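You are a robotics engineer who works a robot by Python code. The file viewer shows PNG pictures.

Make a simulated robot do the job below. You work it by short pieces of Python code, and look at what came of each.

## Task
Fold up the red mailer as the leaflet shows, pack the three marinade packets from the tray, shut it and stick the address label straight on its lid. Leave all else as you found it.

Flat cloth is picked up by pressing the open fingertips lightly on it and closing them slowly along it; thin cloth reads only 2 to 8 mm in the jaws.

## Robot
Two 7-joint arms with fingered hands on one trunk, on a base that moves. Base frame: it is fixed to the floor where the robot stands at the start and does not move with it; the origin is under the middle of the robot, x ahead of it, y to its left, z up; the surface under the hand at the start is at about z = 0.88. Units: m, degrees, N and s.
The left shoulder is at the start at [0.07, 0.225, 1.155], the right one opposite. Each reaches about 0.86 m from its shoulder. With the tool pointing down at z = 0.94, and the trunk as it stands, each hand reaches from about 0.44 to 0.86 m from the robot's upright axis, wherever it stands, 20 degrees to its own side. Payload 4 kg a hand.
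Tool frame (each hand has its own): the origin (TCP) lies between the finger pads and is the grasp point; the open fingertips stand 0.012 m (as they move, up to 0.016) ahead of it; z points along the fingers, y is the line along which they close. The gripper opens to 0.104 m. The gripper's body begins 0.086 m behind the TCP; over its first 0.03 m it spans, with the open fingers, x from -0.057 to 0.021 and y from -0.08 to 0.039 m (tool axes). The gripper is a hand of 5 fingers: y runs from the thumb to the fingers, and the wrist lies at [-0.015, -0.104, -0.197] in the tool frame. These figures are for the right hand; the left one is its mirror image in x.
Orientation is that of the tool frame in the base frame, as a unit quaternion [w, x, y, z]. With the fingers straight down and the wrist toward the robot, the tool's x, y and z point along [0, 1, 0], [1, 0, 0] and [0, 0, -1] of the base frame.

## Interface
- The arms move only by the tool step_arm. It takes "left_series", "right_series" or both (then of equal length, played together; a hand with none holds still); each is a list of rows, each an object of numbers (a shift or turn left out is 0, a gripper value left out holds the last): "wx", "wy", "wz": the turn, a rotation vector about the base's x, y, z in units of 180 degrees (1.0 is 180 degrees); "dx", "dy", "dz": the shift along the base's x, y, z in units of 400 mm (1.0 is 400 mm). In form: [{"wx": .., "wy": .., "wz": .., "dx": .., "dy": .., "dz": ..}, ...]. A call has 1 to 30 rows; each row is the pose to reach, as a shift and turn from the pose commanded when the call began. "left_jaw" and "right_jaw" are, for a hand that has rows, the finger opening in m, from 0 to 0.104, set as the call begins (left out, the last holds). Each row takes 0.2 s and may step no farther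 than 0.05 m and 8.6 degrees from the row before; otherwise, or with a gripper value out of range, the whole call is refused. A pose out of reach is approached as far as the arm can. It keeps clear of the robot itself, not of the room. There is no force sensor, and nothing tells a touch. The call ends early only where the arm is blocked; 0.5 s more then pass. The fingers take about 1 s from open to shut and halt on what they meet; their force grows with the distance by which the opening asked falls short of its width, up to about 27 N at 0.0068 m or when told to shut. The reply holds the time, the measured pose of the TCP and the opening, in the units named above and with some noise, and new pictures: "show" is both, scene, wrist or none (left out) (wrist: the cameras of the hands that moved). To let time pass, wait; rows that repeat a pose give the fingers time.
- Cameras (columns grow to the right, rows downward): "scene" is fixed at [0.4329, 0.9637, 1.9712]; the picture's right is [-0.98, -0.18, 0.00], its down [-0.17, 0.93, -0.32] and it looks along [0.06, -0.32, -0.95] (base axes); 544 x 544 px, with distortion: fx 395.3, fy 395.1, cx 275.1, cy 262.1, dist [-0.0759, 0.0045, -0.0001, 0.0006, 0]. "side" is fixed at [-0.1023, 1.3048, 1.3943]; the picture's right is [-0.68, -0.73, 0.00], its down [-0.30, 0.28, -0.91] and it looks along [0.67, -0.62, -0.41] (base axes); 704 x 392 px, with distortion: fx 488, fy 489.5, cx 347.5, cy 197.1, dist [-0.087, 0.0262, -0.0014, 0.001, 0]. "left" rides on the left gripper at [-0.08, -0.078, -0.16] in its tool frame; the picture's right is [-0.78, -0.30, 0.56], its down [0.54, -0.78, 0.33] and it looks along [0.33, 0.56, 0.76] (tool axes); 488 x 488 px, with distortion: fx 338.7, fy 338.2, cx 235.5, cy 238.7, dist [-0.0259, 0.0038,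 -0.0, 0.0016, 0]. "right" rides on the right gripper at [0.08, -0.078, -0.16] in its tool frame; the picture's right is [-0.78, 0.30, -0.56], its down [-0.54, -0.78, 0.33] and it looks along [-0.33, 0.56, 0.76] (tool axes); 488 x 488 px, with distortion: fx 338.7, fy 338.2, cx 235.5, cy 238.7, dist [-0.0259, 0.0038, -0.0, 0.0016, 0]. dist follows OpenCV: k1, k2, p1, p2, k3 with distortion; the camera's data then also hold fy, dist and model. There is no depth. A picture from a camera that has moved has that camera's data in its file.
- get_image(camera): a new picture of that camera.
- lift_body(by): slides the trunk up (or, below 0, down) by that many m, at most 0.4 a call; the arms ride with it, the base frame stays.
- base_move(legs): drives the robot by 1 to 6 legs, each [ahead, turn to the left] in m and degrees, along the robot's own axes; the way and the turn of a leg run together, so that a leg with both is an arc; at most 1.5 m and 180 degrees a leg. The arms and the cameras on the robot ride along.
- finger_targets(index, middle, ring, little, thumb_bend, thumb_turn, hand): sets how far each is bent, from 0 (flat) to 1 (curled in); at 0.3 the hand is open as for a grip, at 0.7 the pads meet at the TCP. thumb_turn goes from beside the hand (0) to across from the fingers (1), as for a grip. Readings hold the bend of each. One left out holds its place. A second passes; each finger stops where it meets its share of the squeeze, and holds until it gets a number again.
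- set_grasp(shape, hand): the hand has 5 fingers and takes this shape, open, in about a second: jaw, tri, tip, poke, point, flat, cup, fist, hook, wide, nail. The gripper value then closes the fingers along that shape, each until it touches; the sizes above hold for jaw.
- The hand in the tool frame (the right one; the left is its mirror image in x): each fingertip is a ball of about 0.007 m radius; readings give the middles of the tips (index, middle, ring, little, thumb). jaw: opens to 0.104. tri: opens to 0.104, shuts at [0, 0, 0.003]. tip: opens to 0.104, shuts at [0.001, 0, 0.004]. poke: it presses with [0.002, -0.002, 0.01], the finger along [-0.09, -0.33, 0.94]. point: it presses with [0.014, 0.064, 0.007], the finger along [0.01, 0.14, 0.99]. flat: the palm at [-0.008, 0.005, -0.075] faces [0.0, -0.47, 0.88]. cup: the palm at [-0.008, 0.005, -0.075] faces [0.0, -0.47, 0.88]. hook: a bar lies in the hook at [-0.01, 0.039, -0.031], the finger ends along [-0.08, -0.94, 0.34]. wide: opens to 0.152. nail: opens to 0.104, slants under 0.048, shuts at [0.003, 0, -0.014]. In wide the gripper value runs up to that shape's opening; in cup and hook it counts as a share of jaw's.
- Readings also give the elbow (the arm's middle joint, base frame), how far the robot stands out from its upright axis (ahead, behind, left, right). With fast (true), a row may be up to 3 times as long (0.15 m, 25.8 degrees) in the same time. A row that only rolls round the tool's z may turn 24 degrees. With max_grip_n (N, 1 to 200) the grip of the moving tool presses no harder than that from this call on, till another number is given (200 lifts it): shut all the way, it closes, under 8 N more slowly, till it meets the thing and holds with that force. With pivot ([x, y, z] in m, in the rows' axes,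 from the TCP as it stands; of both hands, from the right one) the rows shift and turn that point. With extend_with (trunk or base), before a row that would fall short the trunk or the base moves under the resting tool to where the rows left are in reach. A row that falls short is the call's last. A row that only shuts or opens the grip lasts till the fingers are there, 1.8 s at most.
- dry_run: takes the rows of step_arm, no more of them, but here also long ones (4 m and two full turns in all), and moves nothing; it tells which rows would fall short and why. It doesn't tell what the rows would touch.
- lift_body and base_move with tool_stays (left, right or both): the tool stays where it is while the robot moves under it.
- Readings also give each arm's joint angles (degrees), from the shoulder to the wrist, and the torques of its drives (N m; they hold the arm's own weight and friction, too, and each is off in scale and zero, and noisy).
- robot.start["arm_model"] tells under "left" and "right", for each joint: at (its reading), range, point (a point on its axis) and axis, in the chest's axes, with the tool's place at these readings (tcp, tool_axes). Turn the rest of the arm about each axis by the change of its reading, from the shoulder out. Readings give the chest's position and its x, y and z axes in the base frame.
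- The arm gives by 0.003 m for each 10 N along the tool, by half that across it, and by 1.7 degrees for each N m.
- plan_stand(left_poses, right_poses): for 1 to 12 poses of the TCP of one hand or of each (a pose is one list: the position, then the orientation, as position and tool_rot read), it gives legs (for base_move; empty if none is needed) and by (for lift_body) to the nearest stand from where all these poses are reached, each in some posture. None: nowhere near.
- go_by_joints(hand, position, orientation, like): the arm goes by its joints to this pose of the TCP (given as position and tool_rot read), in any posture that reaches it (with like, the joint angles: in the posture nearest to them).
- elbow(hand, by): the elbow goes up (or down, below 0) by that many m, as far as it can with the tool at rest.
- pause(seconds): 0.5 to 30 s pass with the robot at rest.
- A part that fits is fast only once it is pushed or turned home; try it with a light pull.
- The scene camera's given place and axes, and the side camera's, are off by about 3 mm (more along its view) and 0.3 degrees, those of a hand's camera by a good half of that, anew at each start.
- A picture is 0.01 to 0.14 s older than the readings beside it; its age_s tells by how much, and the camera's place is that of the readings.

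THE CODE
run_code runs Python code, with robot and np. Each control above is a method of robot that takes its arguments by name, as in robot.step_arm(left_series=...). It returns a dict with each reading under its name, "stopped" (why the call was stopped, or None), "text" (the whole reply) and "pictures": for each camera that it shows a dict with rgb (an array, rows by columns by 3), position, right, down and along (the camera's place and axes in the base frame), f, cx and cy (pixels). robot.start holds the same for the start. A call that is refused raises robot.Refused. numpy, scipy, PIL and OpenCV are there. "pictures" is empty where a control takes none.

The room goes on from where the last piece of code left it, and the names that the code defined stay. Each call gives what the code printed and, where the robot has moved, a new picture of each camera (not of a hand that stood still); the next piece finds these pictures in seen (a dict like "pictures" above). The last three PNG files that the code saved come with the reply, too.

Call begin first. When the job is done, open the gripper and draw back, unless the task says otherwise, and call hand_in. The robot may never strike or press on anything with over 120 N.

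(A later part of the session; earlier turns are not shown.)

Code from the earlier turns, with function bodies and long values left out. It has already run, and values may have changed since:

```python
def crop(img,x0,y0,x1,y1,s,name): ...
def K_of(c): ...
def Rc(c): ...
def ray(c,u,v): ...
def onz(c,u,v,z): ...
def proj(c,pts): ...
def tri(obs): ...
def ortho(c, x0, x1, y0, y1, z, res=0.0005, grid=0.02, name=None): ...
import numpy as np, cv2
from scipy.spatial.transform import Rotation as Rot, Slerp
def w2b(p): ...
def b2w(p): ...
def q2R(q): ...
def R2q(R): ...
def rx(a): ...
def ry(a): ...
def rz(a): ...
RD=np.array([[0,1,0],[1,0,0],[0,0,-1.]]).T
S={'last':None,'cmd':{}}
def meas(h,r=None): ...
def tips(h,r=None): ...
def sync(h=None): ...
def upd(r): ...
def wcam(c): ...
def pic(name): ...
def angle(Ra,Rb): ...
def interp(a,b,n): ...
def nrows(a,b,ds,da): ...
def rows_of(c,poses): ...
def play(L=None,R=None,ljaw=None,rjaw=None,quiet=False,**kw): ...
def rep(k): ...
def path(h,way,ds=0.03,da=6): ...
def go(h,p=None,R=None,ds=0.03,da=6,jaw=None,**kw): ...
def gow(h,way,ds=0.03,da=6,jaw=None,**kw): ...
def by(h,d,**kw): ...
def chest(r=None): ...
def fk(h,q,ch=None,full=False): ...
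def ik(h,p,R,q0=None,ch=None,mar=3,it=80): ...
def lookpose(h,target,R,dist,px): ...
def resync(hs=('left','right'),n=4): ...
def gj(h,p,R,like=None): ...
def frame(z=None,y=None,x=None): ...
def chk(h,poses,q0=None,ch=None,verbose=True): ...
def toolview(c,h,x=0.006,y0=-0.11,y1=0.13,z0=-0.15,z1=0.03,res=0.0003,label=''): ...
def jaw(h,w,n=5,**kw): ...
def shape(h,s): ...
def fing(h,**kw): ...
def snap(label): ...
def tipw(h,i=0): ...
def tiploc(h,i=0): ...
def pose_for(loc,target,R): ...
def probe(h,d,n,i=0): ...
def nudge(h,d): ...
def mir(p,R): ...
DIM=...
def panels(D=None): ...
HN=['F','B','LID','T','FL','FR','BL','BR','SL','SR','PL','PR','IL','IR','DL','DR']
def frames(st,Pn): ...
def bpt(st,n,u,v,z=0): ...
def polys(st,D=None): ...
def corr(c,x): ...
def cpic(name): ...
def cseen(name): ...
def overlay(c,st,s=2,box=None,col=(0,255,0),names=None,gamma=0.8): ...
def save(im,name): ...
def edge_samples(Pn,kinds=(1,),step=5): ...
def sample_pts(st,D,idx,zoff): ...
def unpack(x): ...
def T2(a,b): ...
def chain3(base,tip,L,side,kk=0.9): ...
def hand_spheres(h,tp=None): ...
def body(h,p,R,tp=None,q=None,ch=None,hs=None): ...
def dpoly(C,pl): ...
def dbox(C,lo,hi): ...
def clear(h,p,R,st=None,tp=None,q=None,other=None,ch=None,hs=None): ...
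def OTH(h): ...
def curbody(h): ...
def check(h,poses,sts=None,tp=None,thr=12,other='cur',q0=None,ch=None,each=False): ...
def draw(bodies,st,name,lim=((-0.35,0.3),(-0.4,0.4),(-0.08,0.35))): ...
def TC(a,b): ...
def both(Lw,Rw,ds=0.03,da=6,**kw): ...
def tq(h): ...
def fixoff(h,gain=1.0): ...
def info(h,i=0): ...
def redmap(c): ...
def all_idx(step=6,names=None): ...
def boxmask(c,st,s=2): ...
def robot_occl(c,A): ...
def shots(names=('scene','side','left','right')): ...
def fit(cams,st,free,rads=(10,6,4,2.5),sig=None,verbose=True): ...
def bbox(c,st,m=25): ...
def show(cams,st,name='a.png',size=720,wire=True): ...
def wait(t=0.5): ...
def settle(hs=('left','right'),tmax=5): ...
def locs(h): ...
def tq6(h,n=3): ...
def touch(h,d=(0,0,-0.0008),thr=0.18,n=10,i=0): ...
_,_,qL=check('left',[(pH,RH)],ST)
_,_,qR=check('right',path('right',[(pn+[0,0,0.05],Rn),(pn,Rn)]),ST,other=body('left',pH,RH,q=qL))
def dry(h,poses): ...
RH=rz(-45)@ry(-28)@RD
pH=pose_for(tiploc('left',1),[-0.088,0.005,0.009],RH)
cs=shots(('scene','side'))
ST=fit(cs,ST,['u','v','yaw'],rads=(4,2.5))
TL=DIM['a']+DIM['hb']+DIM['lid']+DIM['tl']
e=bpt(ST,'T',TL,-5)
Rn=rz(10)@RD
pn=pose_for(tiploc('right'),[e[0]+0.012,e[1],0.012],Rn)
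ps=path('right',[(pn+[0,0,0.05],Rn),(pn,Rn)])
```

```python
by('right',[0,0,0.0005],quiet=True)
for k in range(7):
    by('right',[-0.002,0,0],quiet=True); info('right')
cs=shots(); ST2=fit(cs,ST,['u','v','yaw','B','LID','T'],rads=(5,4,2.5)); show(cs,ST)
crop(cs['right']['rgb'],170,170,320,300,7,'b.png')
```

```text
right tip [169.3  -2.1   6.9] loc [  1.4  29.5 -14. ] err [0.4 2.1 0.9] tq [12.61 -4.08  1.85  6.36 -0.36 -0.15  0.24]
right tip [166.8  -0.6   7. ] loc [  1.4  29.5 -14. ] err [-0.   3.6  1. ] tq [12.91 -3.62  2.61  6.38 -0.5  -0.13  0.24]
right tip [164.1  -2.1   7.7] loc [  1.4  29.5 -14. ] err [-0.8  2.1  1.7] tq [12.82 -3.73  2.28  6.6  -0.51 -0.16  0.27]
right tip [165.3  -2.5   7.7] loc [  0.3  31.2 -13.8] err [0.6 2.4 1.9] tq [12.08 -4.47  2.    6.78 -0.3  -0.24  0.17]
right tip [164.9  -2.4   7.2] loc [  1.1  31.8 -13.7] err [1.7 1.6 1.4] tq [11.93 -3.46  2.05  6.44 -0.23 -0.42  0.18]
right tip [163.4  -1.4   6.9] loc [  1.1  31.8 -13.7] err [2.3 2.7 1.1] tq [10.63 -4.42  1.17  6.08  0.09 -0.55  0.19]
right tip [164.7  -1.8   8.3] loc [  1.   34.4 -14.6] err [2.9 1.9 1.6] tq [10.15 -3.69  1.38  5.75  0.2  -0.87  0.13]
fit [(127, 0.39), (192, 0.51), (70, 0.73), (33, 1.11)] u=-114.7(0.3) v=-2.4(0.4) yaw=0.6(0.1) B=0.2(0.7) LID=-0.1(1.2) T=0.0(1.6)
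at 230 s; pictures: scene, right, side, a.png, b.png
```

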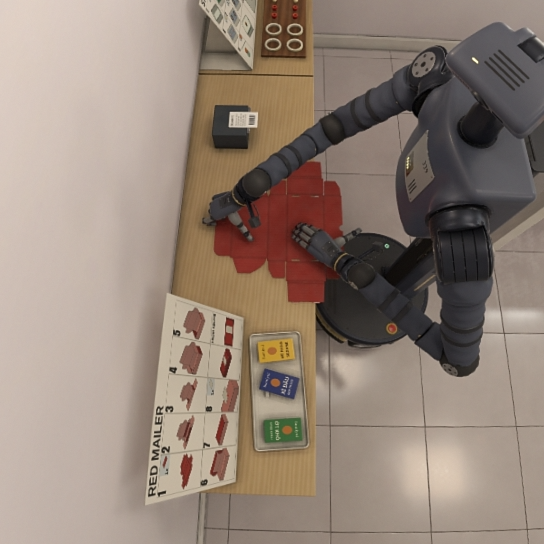

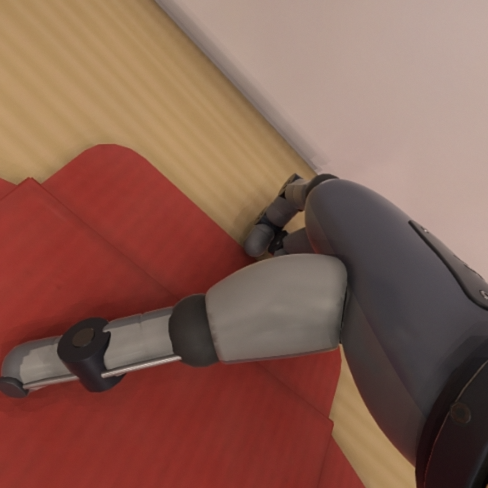

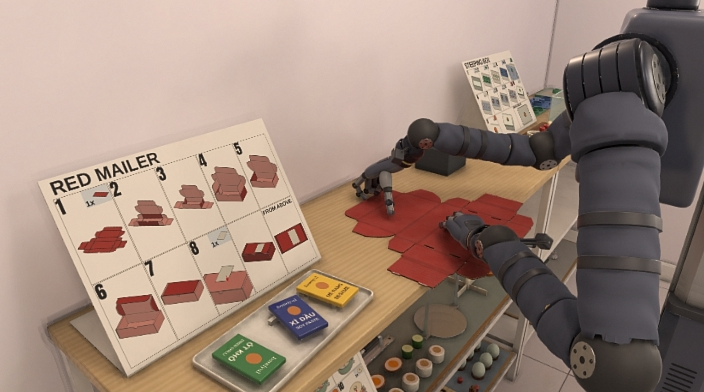

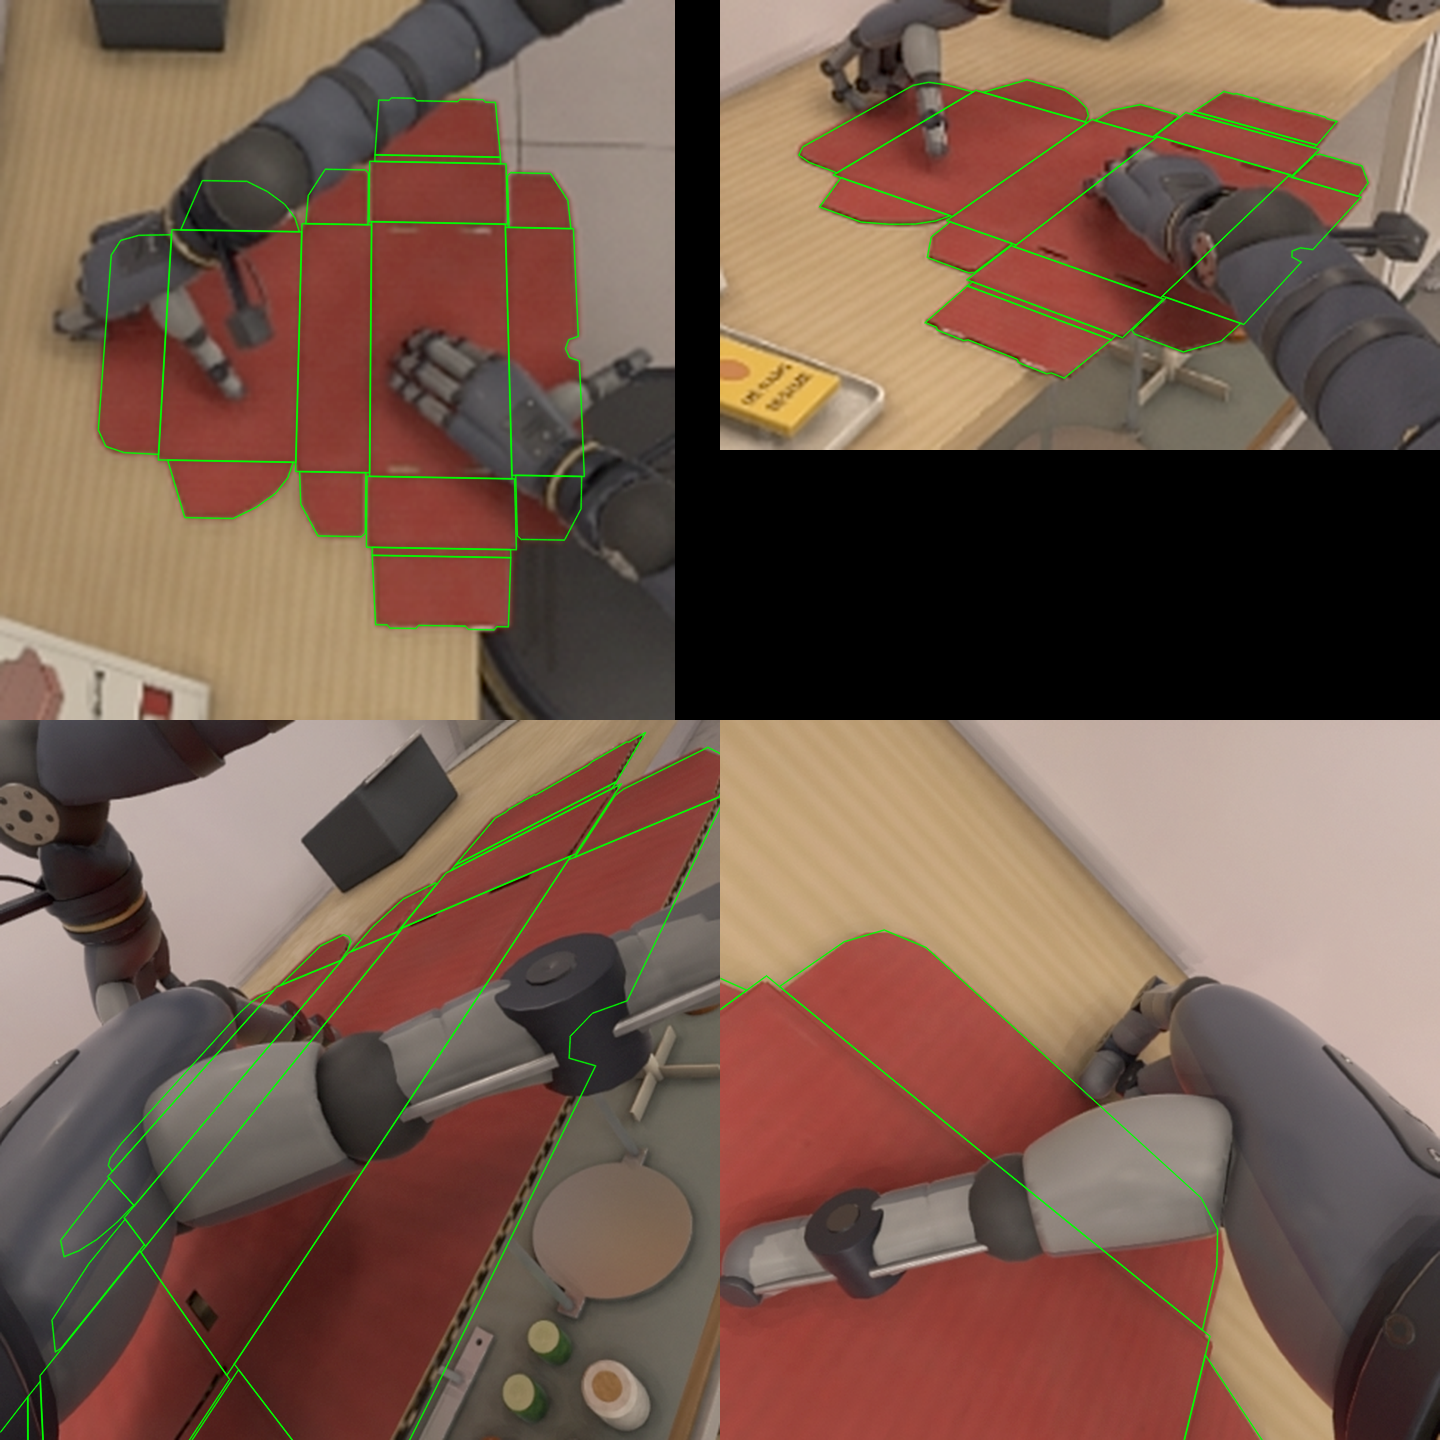

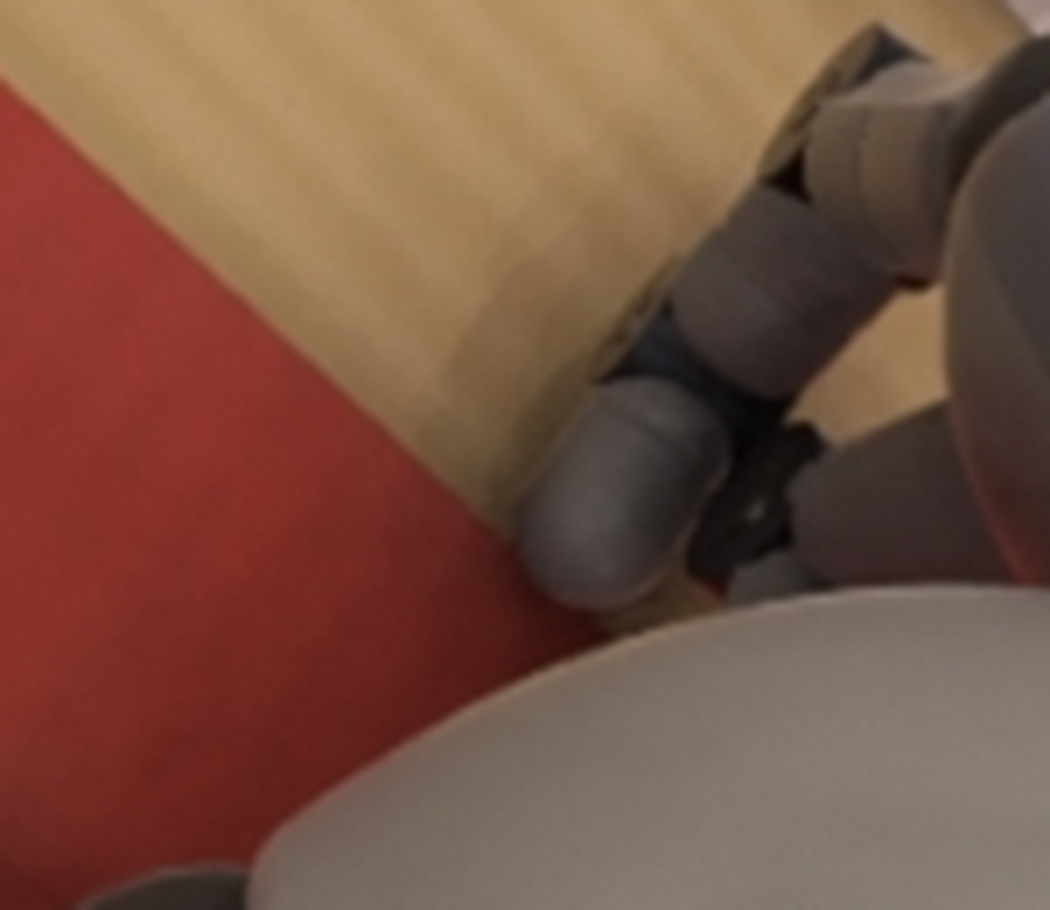

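```python
for k in range(6):
    by('right',[-0.0003,0,0.0025],quiet=True); info('right')
cs=shots(); ST2=fit(cs,ST,['u','v','yaw','B','LID','T'],rads=(8,5,4,2.5)); show(cs,ST2)
```

```text
right tip [163.2  -4.1   9.6] loc [ -0.4  34.4 -14.4] err [1.5 0.9 0.7] tq [11.08 -3.25  2.08  6.25  0.12 -0.75  0.12]
right tip [161.7  -3.5  10.1] loc [ -0.3  33.4 -13.1] err [1.2 1.6 0.2] tq [13.54 -5.24  2.98  6.94 -0.12 -0.39  0.21]
right tip [161.9  -3.4   9.7] loc [ -0.1  34.4 -12.7] err [ 0.7  1.4 -2.3] tq [13.09 -4.67  2.27  7.21 -0.1  -0.31  0.17]
right tip [162.2  -4.   13.2] loc [ -0.1  34.4 -12.7] err [ 1.3  0.7 -1.3] tq [13.55 -5.21  2.33  7.05 -0.08 -0.4   0.12]
right tip [161.1  -3.8  16.4] loc [ -0.1  34.4 -12.7] err [ 0.6  1.  -0.6] tq [13.21 -4.75  2.56  7.58 -0.06 -0.41  0.21]
right tip [162.1  -4.6  19.8] loc [ -0.1  34.4 -12.7] err [1.9 0.2 0.3] tq [13.22 -4.32  2.34  7.68 -0.1  -0.34  0.21]
fit [(126, 0.4), (194, 0.64), (73, 1.72), (35, 1.08)] u=-115.3(0.3) v=-2.3(0.4) yaw=0.4(0.1) B=2.1(1.0) LID=0.8(1.8) T=-1.7(2.0)
at 233 s; pictures: scene, right, side, a.png
```

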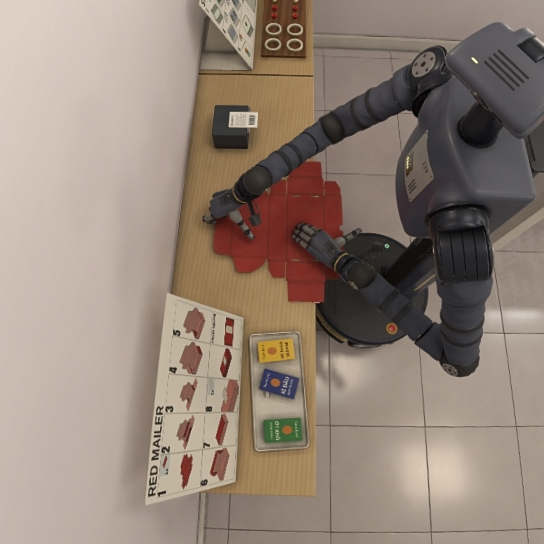

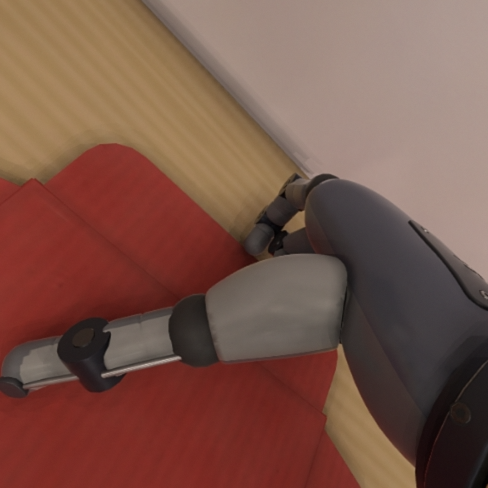

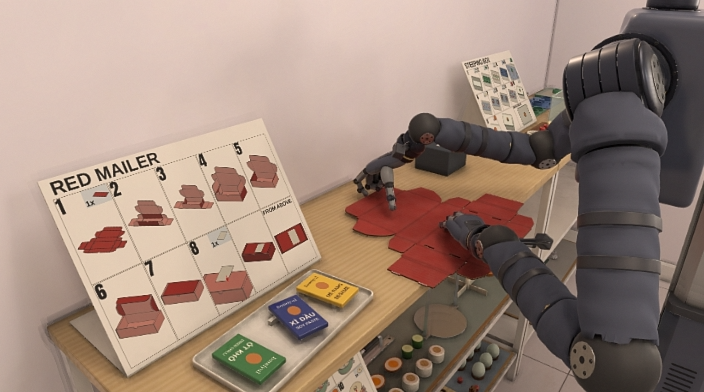

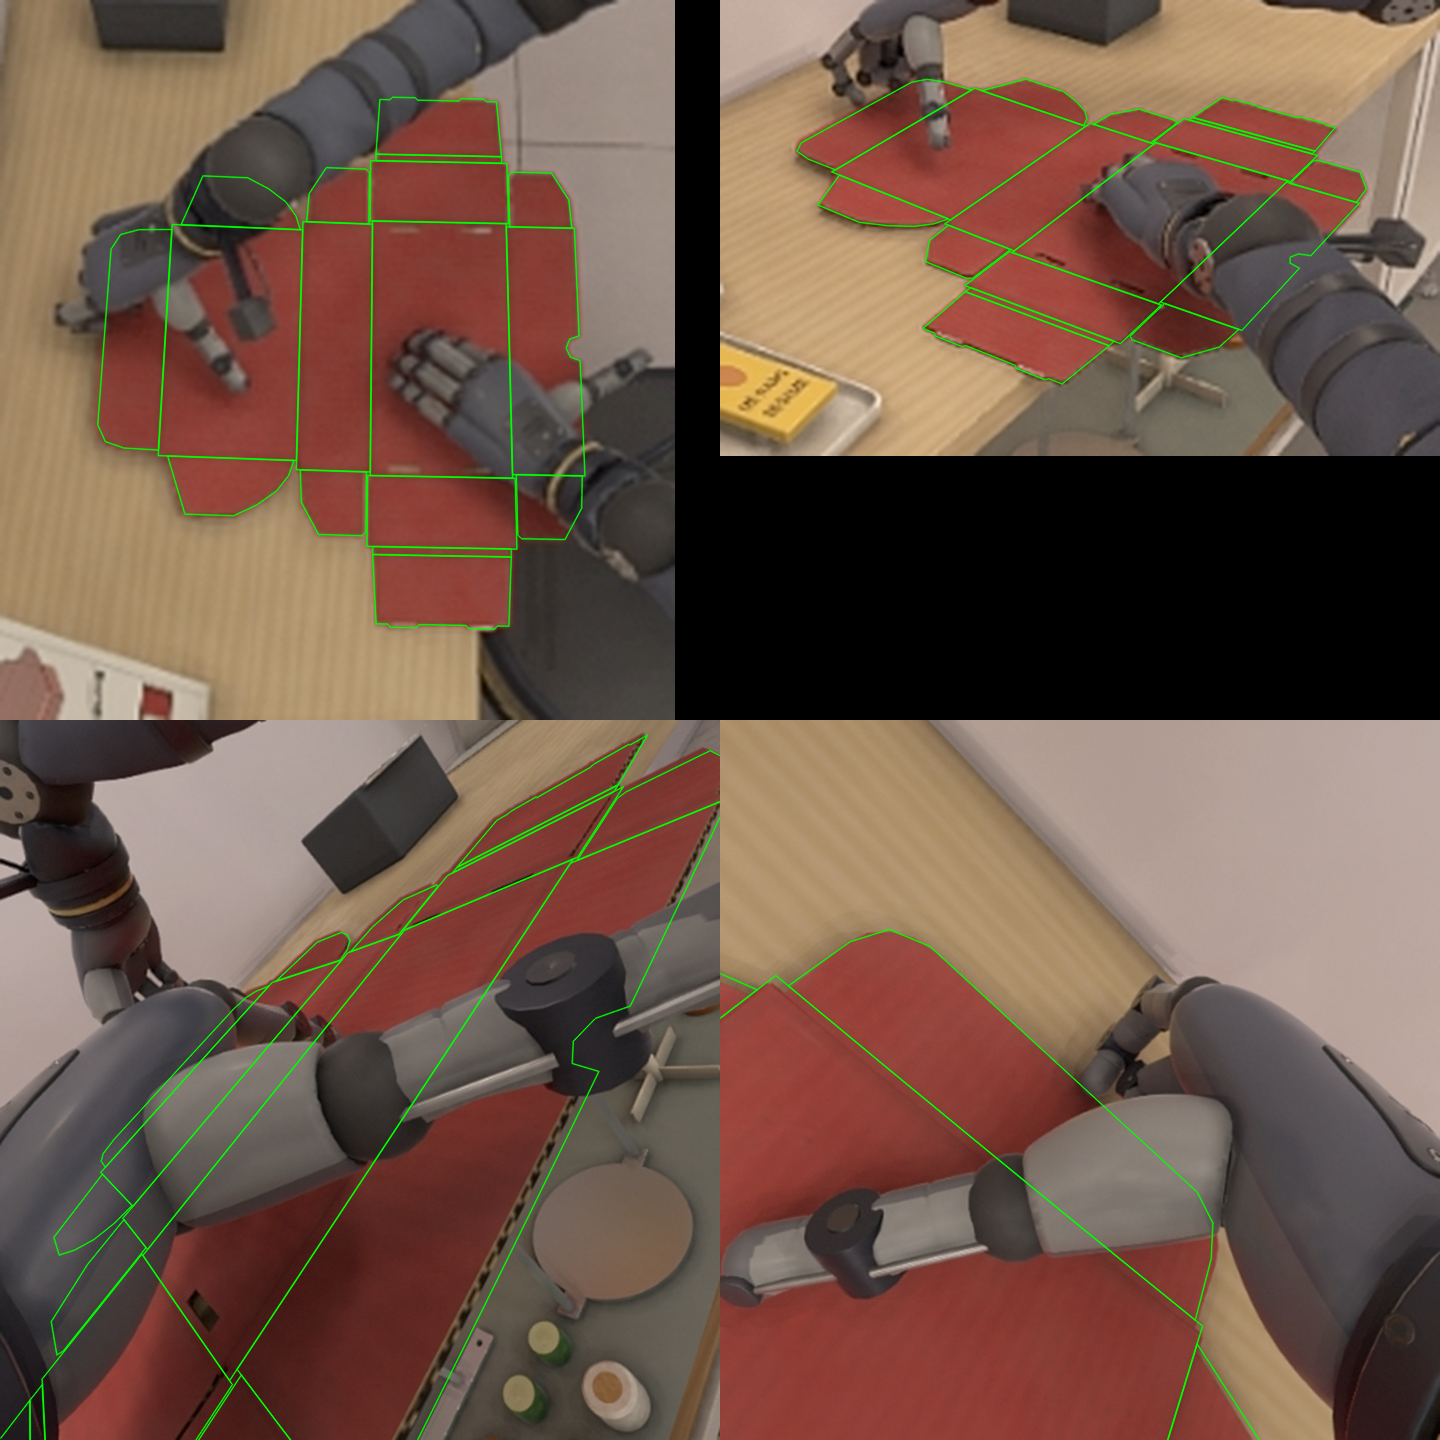

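```python
def hinge(st,n):
    Pn=panels(); par,hp,ax=Pn[n][:3]; R,t=frames(st,Pn)[par]
    return R@np.array([hp[0],hp[1],0])/1000+t, R@np.array(ax,float)
def rot_about(pose,o,ax,a,fr=1.0,loc=None):
    Q=Rot.from_rotvec(np.radians(a)*ax).as_matrix(); Qh=Rot.from_rotvec(np.radians(a*fr)*ax).as_matrix()
    p,R=pose; loc=np.zeros(3) if loc is None else loc
    t=o+Q@(p+R@loc-o); R2=Qh@R; return t-R2@loc,R2
ST=ST2; oB,aB=hinge(ST,'B'); c0=S['cmd']['right']
ps=[rot_about(c0,oB,aB,a) for a in np.arange(1.5,57.1,1.5)]
check('right',ps[::3],None,each=False)
play(R=ps[:18]); info('right')
cs=shots(); ST.update(B=26,LID=5,T=0); ST2=fit(cs,ST,['u','v','yaw','B','LID','T'],rads=(12,8,5,4,2.5)); show(cs,ST2)
```

```text
right ik 0.0001 q [ 20  20 -64 121 -55 -67  62] {}
right p [102.9  -8.8  90.4] err [-1.2  2.1 -0. ] ang [-0.2 -0.1 -0.1] w 0.108 q [ 30  15 -54 108 -16 -73  49]
right tip [122.8  -2.6 116.2] loc [  1.   30.1 -13.9] err [-1.2  2.1 -0. ] tq [12.59 -4.26  3.13  6.93 -1.22  0.33  0.22]
fit [(126, 0.35), (204, 0.72), (71, 1.63), (35, 2.07)] u=-115.0(0.3) v=-2.7(0.5) yaw=0.5(0.1) B=0.8(1.0) LID=0.0(1.7) T=1.8(2.1)
at 237 s; pictures: scene, right, side, a.png
```

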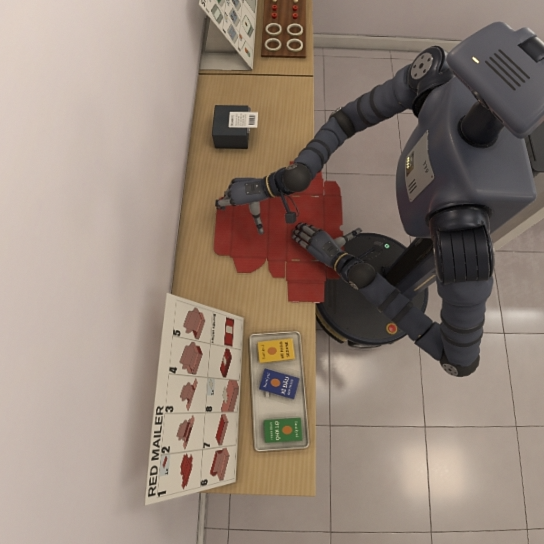

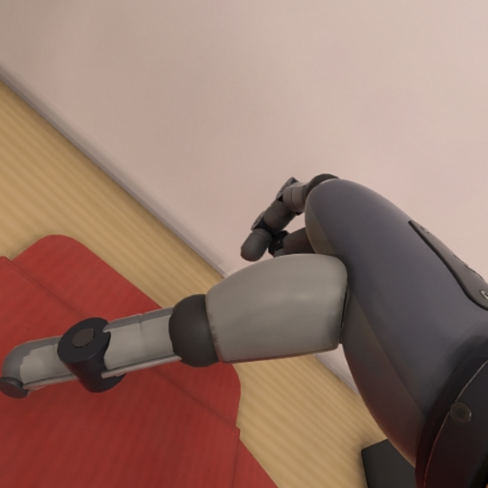

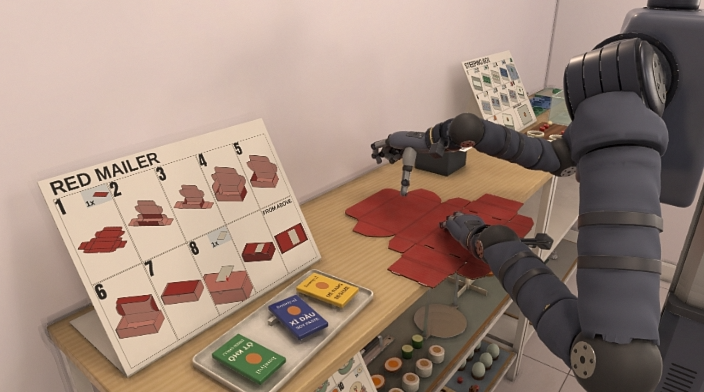

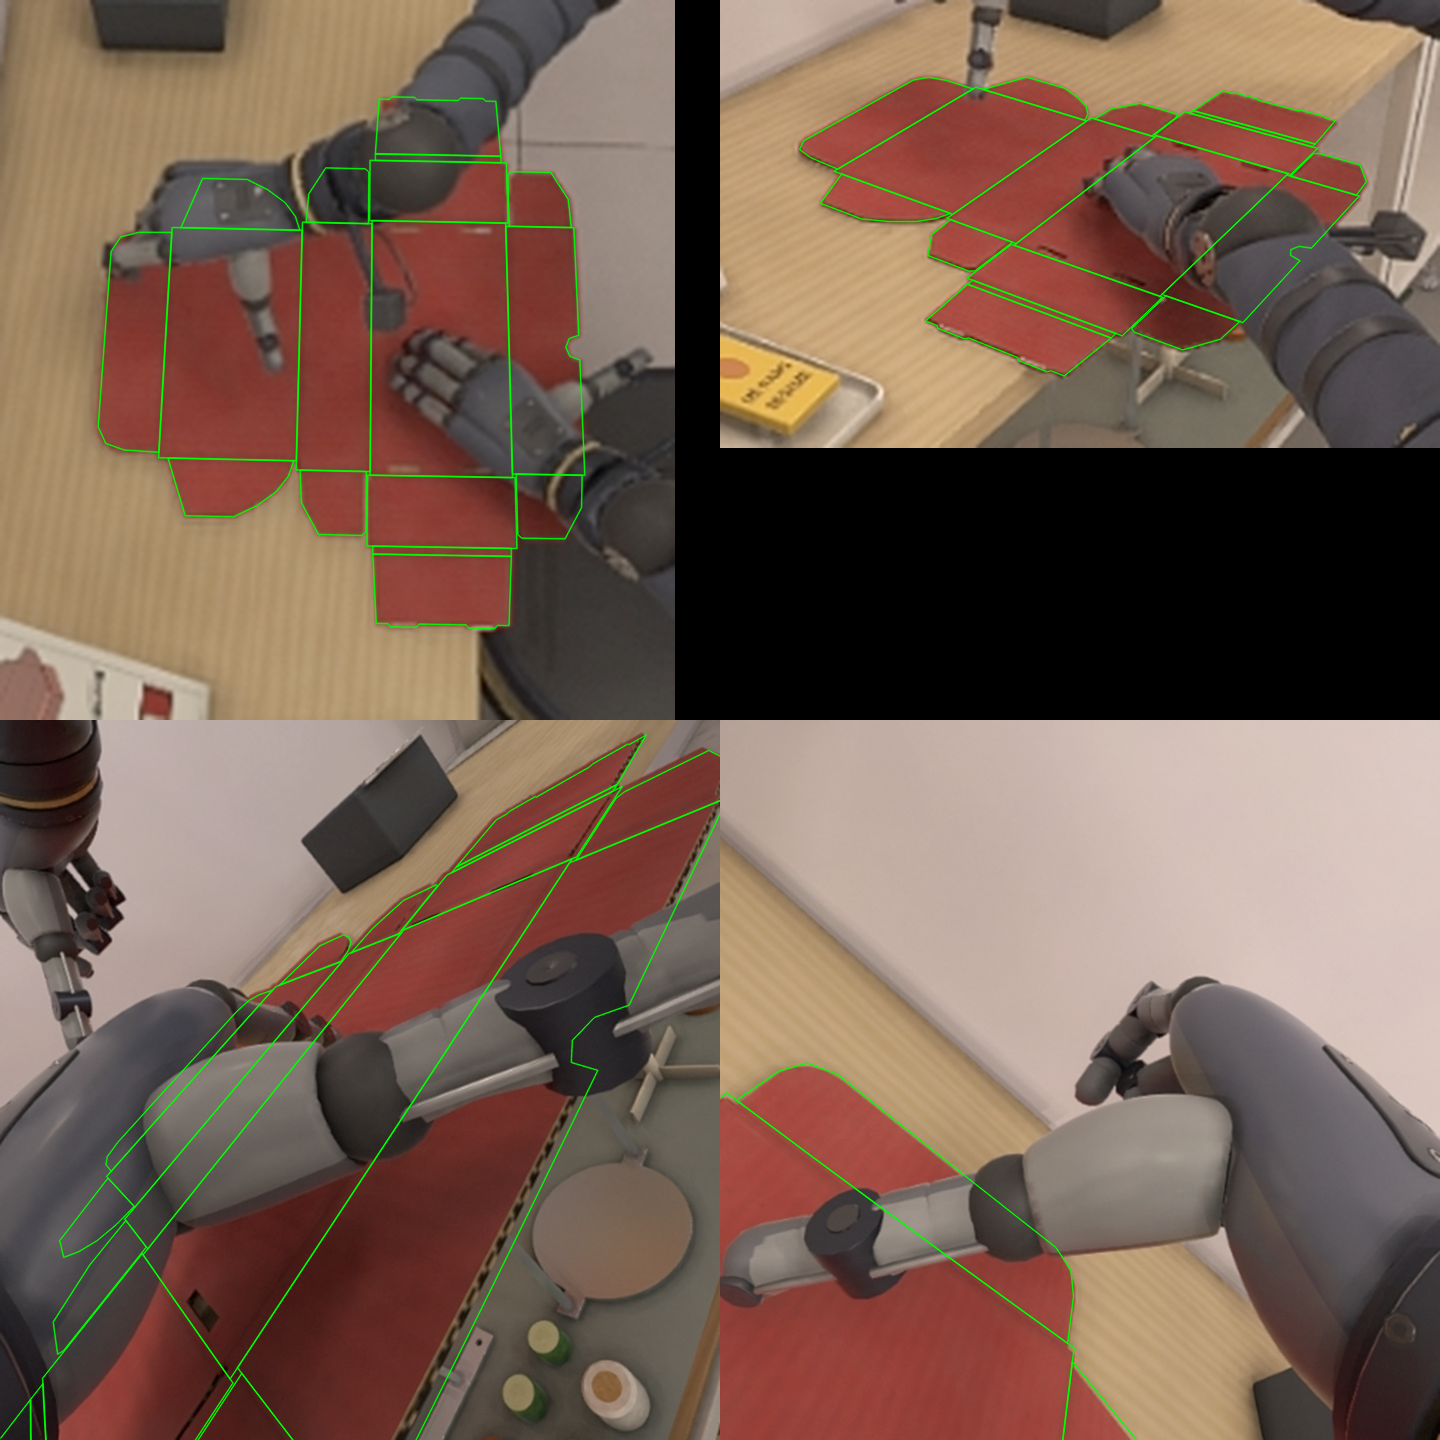

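```python
ST=ST2; ST.update(B=0,LID=0,T=0)
e=bpt(ST,'T',TL,-5); Rn=rz(5)@ry(4)@RD
pn=pose_for(tiploc('right'),[e[0]+0.013,e[1]-0.002,0.011],Rn)
ps=path('right',[(pn+[0,0,0.04],Rn),(pn,Rn)]); check('right',ps,ST); play(R=ps)
tfree=tq6('right'); print('free',tfree)
touch('right',thr=0.2,n=10)
by('right',[-0.015,0,0.0003],ds=0.002,quiet=True); info('right')
by('right',[-0.001,0,0.012],ds=0.002,quiet=True); info('right')
log=[]
for k in range(14):
    play(R=[rot_about(S['cmd']['right'],oB,aB,a,fr=0.0,loc=tiploc('right')) for a in (0.75,1.5)],quiet=True)
    t=tq6('right',1); info('right'); log.append((cpic('right'),cpic('side'),tipw('right')))
    if t>tfree-0.15: print('lost'); break
    if t>tfree-0.55:
        rad=tipw('right')-oB; rad[1]=0; rad/=np.linalg.norm(rad); by('right',-rad*0.002,quiet=True)
sel=log[-6:]
save(np.vstack([np.hstack([overlay(l[0],None,2,(160,130,320,290)) for l in sel]),np.hstack([overlay(l[1],None,2.5,(330,140,458,268)) for l in sel])]),'a.png')
```

```text
right ik 0.0 q [ 40   5 -46  78  11 -78  40] {'table': (3.3, 'i3', 7), 'T': (7.8, 'iT', 7)}
right p [142.   -9.9  -1.2] err [ 0.7  1.2 -0.4] ang [-0.3  0.1  0.1] w 0.108 q [ 40   5 -46  78  10 -78  40]
free 0.3033333333333333
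right steps 5 t0 0.27 t -0.04
right tip [170.5  -6.7   8.2] loc [  1.6  29.4 -15.1] err [-0.9 -0.1 -0.1] tq [13.66 -3.66  2.52  6.2  -0.68 -0.14  0.23]
right tip [164.7  -5.3   8. ] loc [  0.8  34.5 -14. ] err [3.3 1.8 0.8] tq [11.26 -5.63  1.1   6.63  0.06 -0.62  0.21]
right tip [161.9  -6.7  17.2] loc [  0.1  35.2 -13.3] err [ 0.7  1.  -1.1] tq [13.61 -6.11  1.64  7.13 -0.06 -0.45  0.24]
right tip [161.9  -6.5  22. ] loc [  0.1  35.2 -13.3] err [ 1.2  1.3 -2.2] tq [13.2  -5.34  1.83  7.34 -0.08 -0.43  0.21]
right tip [160.9  -6.9  26.9] loc [ -0.4  35.4 -12.7] err [ 0.6  1.3 -2.3] tq [12.46 -5.8   1.47  7.17  0.13 -0.38  0.23]
right tip [161.4  -7.6  33.6] loc [ -0.1  35.8 -13.4] err [ 1.5  0.2 -2.1] tq [12.97 -4.76  1.87  6.93  0.   -0.6   0.17]
right tip [159.5  -6.7  40. ] loc [ -0.1  35.8 -13.4] err [ 0.5  1.2 -1.3] tq [13.01 -5.96  1.87  7.29  0.11 -0.34  0.18]
right tip [159.8  -6.6  46. ] loc [ -0.1  35.8 -13.4] err [ 1.9  1.3 -1.1] tq [13.56 -5.86  1.7   7.04  0.   -0.5   0.21]
right tip [156.6  -8.1  53.7] loc [  0.1  34.2 -14.2] err [ 1.5 -0.3  0.1] tq [13.09 -5.84  1.76  7.02  0.04 -0.33  0.22]
right tip [155.4  -6.6  57.6] loc [  0.1  34.2 -14.2] err [ 1.7  1.3 -1.6] tq [13.82 -5.97  2.16  7.3   0.01 -0.25  0.13]
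right tip [153.6  -7.7  63.3] loc [  0.1  34.2 -14.2] err [ 1.5  0.3 -1.5] tq [13.36 -5.77  1.79  7.1   0.15 -0.49  0.14]
right tip [155.   -6.4  67.6] loc [  0.3  37.3 -12.7] err [ 1.7  1.2 -1. ] tq [12.73 -6.4   1.56  6.95  0.28 -0.58  0.17]
right tip [153.   -7.4  73.4] loc [  0.3  37.3 -12.7] err [ 1.5  0.  -0.8] tq [12.63 -5.74  1.45  6.75  0.38 -0.63  0.04]
right tip [150.6  -6.5  78. ] loc [  0.3  37.3 -12.7] err [ 1.   1.  -1.6] tq [12.85 -6.04  1.78  6.86  0.18 -0.44  0.17]
right tip [149.6  -7.2  82.9] loc [  0.3  37.3 -12.7] err [ 2.1  0.3 -2.2] tq [13.06 -5.53  1.72  6.69  0.2  -0.46  0.15]
right tip [144.3  -8.8  90.9] loc [ -0.7  34.5 -13.6] err [ 1.8 -0.1 -0.6] tq [12.79 -4.76  2.4   6.51  0.15 -0.65  0.14]
right tip [142.   -7.8  94.8] loc [ -0.7  34.5 -13.6] err [ 1.8  1.1 -2. ] tq [13.05 -5.4   2.28  6.57  0.14 -0.48  0.17]
at 265 s; pictures: scene, right, side, a.png
```

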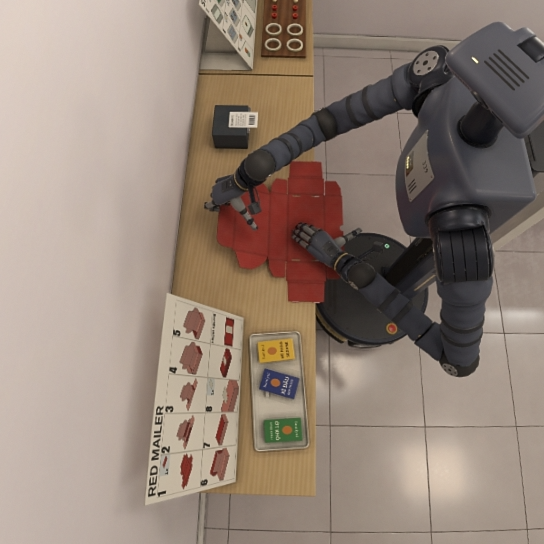

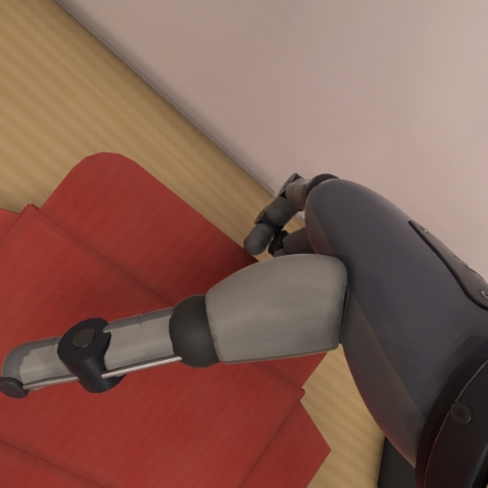

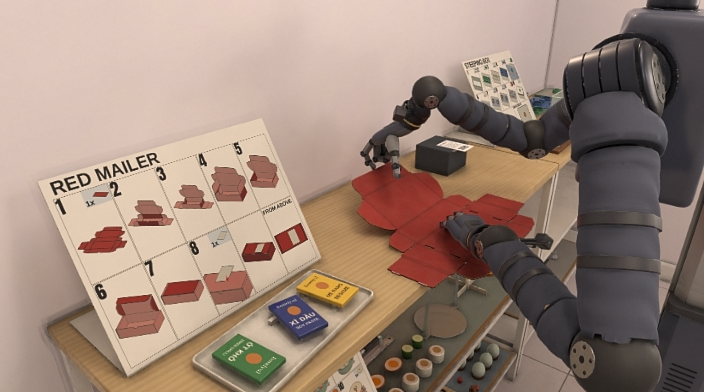

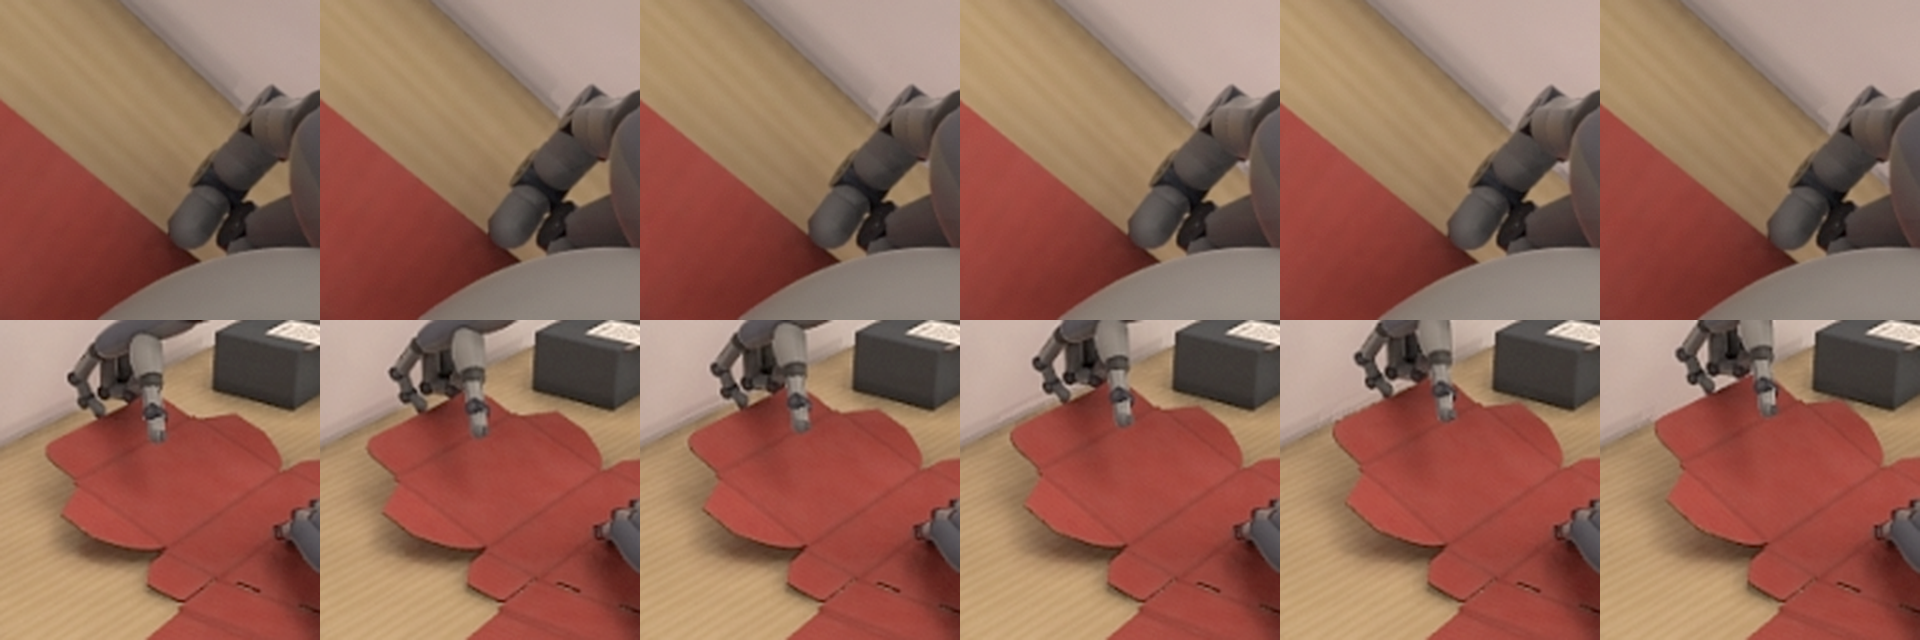

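```python
LOG=[]
def upd(r):
    S['last']=r; LOG.append({k:v for k,v in r.items() if k not in('pictures','text')}); return r
cs=shots(); ST.update(B=12,LID=14,T=3); ST=fit(cs,ST,['u','v','yaw','B','LID','T'],rads=(8,5,4,2.5))
def grav6(h):
    q=S['last'][h+'_joint angles']; P,R,pts,axs=fk(h,q,None,True); com=P+R@np.array([0,-0.045,-0.13])
    return float(np.dot(np.cross(com-pts[5],[0,0,-9.0]),axs[5]))
g0=grav6('right'); print(g0)
log=[]
for k in range(14):
    play(R=[rot_about(S['cmd']['right'],oB,aB,a,fr=0.9,loc=tiploc('right')) for a in (1,2)],quiet=True)
    t=tq6('right',1); tf=tfree+(abs(grav6('right'))-abs(g0)); print('%.2f'%(tf-t),end=' '); info('right'); log.append((cpic('right'),cpic('side'),tipw('right')))
    if tf-t<0.1: print('lost'); break
    if tf-t<0.5:
        rad=tipw('right')-oB; rad[1]=0; rad/=np.linalg.norm(rad); by('right',-rad*0.002,quiet=True)
sel=log[-6:]
save(np.vstack([np.hstack([overlay(l[0],None,2,(160,130,320,290)) for l in sel]),np.hstack([overlay(l[1],None,2.5,(330,140,458,268)) for l in sel])]),'a.png')
```

```text
fit [(148, 0.58), (182, 0.41), (94, 1.04), (38, 3.44)] u=-116.2(0.3) v=-2.0(0.4) yaw=0.1(0.1) B=13.9(0.9) LID=12.3(1.6) T=5.7(1.8)
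-0.4336755956699515
0.49 right tip [139.   -7.  104.3] loc [ -0.7  34.5 -13.6] err [2.2 2.  0.9] tq [13.34 -5.68  2.42  6.65  0.12 -0.19  0.18]
1.01 right tip [135.2  -7.8 108. ] loc [ -0.3  36.5 -12.2] err [1.9 0.5 0. ] tq [12.34 -4.48  1.73  6.23  0.29 -0.7   0.15]
0.86 right tip [130.6  -6.6 114.4] loc [ -0.1  35.  -12.8] err [ 2.5  1.7 -0.7] tq [12.38 -4.29  2.59  6.2  -0.14 -0.54  0.15]
-0.00 right tip [117.5  -6.4 122.9] loc [  0.9  29.6 -13.6] err [-1.   1.3  0.9] tq [14.72 -4.02  3.82  6.08 -0.82  0.33  0.22]
lost
at 270 s; pictures: scene, right, side, a.png
```

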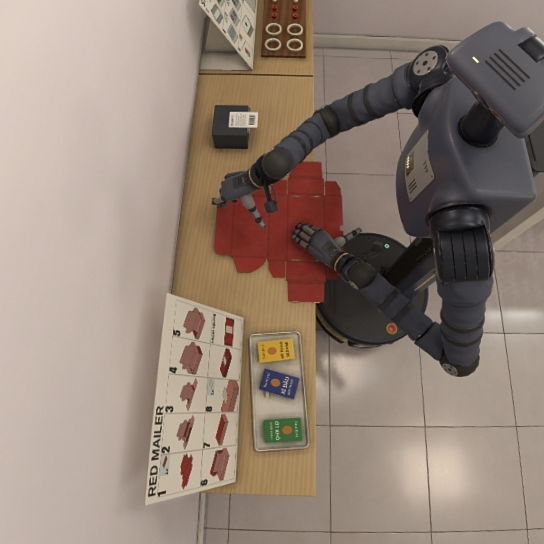

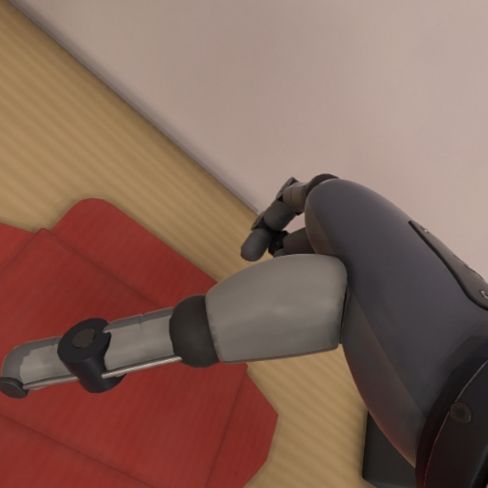

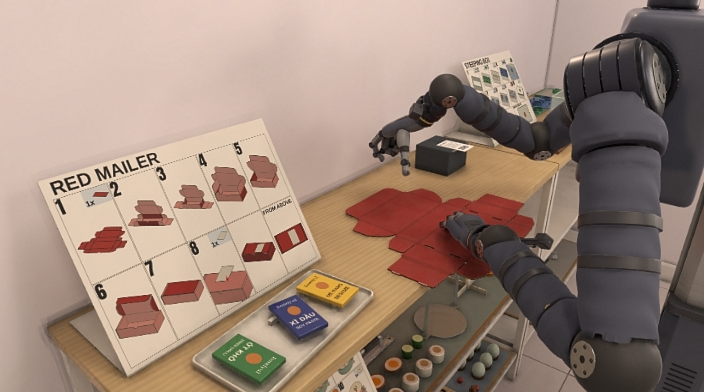

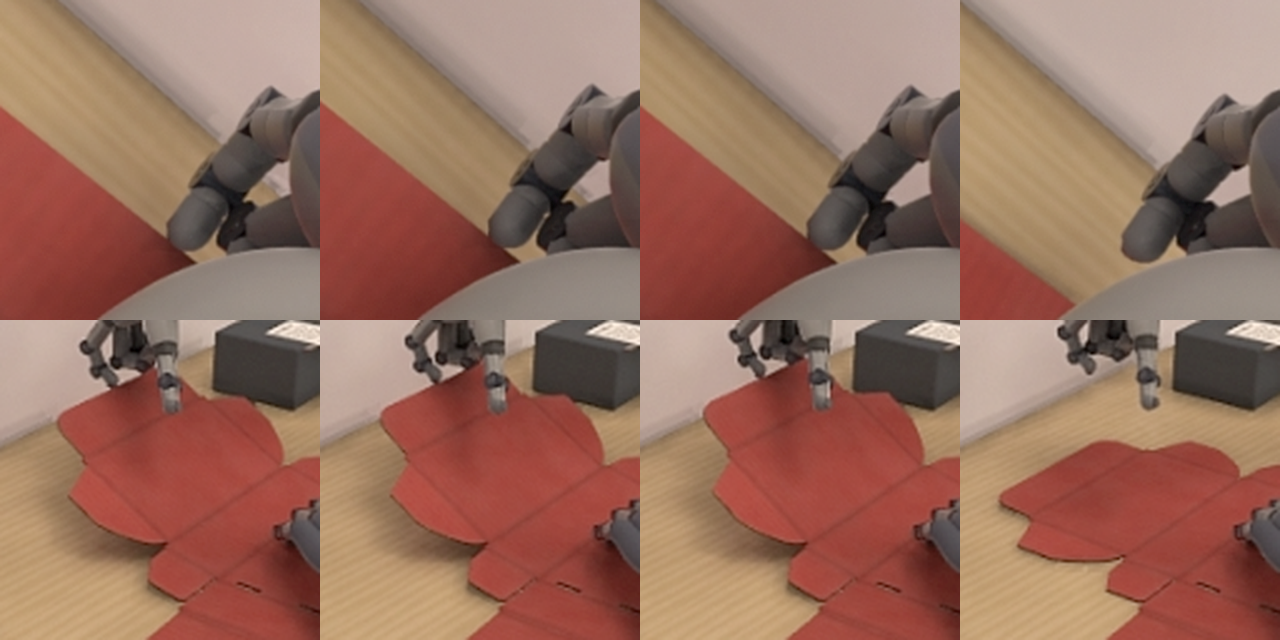

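```python
go('right',[0.0,-0.14,0.16],rz(40)@RD)
shape('right','flat'); settle(('right',)); print(locs('right'))
cs=shots(); ST.update(B=0,LID=0,T=0); ST=fit(cs,ST,['u','v','yaw','B','LID','T'],rads=(5,4,2.5)); show(cs,ST)
```

```text
right p [  -0.6 -137.6  157.9] err [-0.6  2.4 -2.1] ang [-0.  -0.3  0.1] w 0.1081 q [ 35  39 -31 127  52 -89  14]
[[12.2, 95.9, -24.4], [-11.1, 105.9, -20.8], [-33.2, 96.7, -24.1], [-54.9, 74.5, -36.7], [39.9, 56.1, -46.3]]
fit [(207, 0.62), (205, 0.43), (72, 2.09), (121, 1.17)] u=-116.5(0.2) v=-1.9(0.3) yaw=0.1(0.1) B=0.4(0.7) LID=1.2(1.3) T=1.5(1.8)
at 274 s; pictures: scene, right, side, a.png
```

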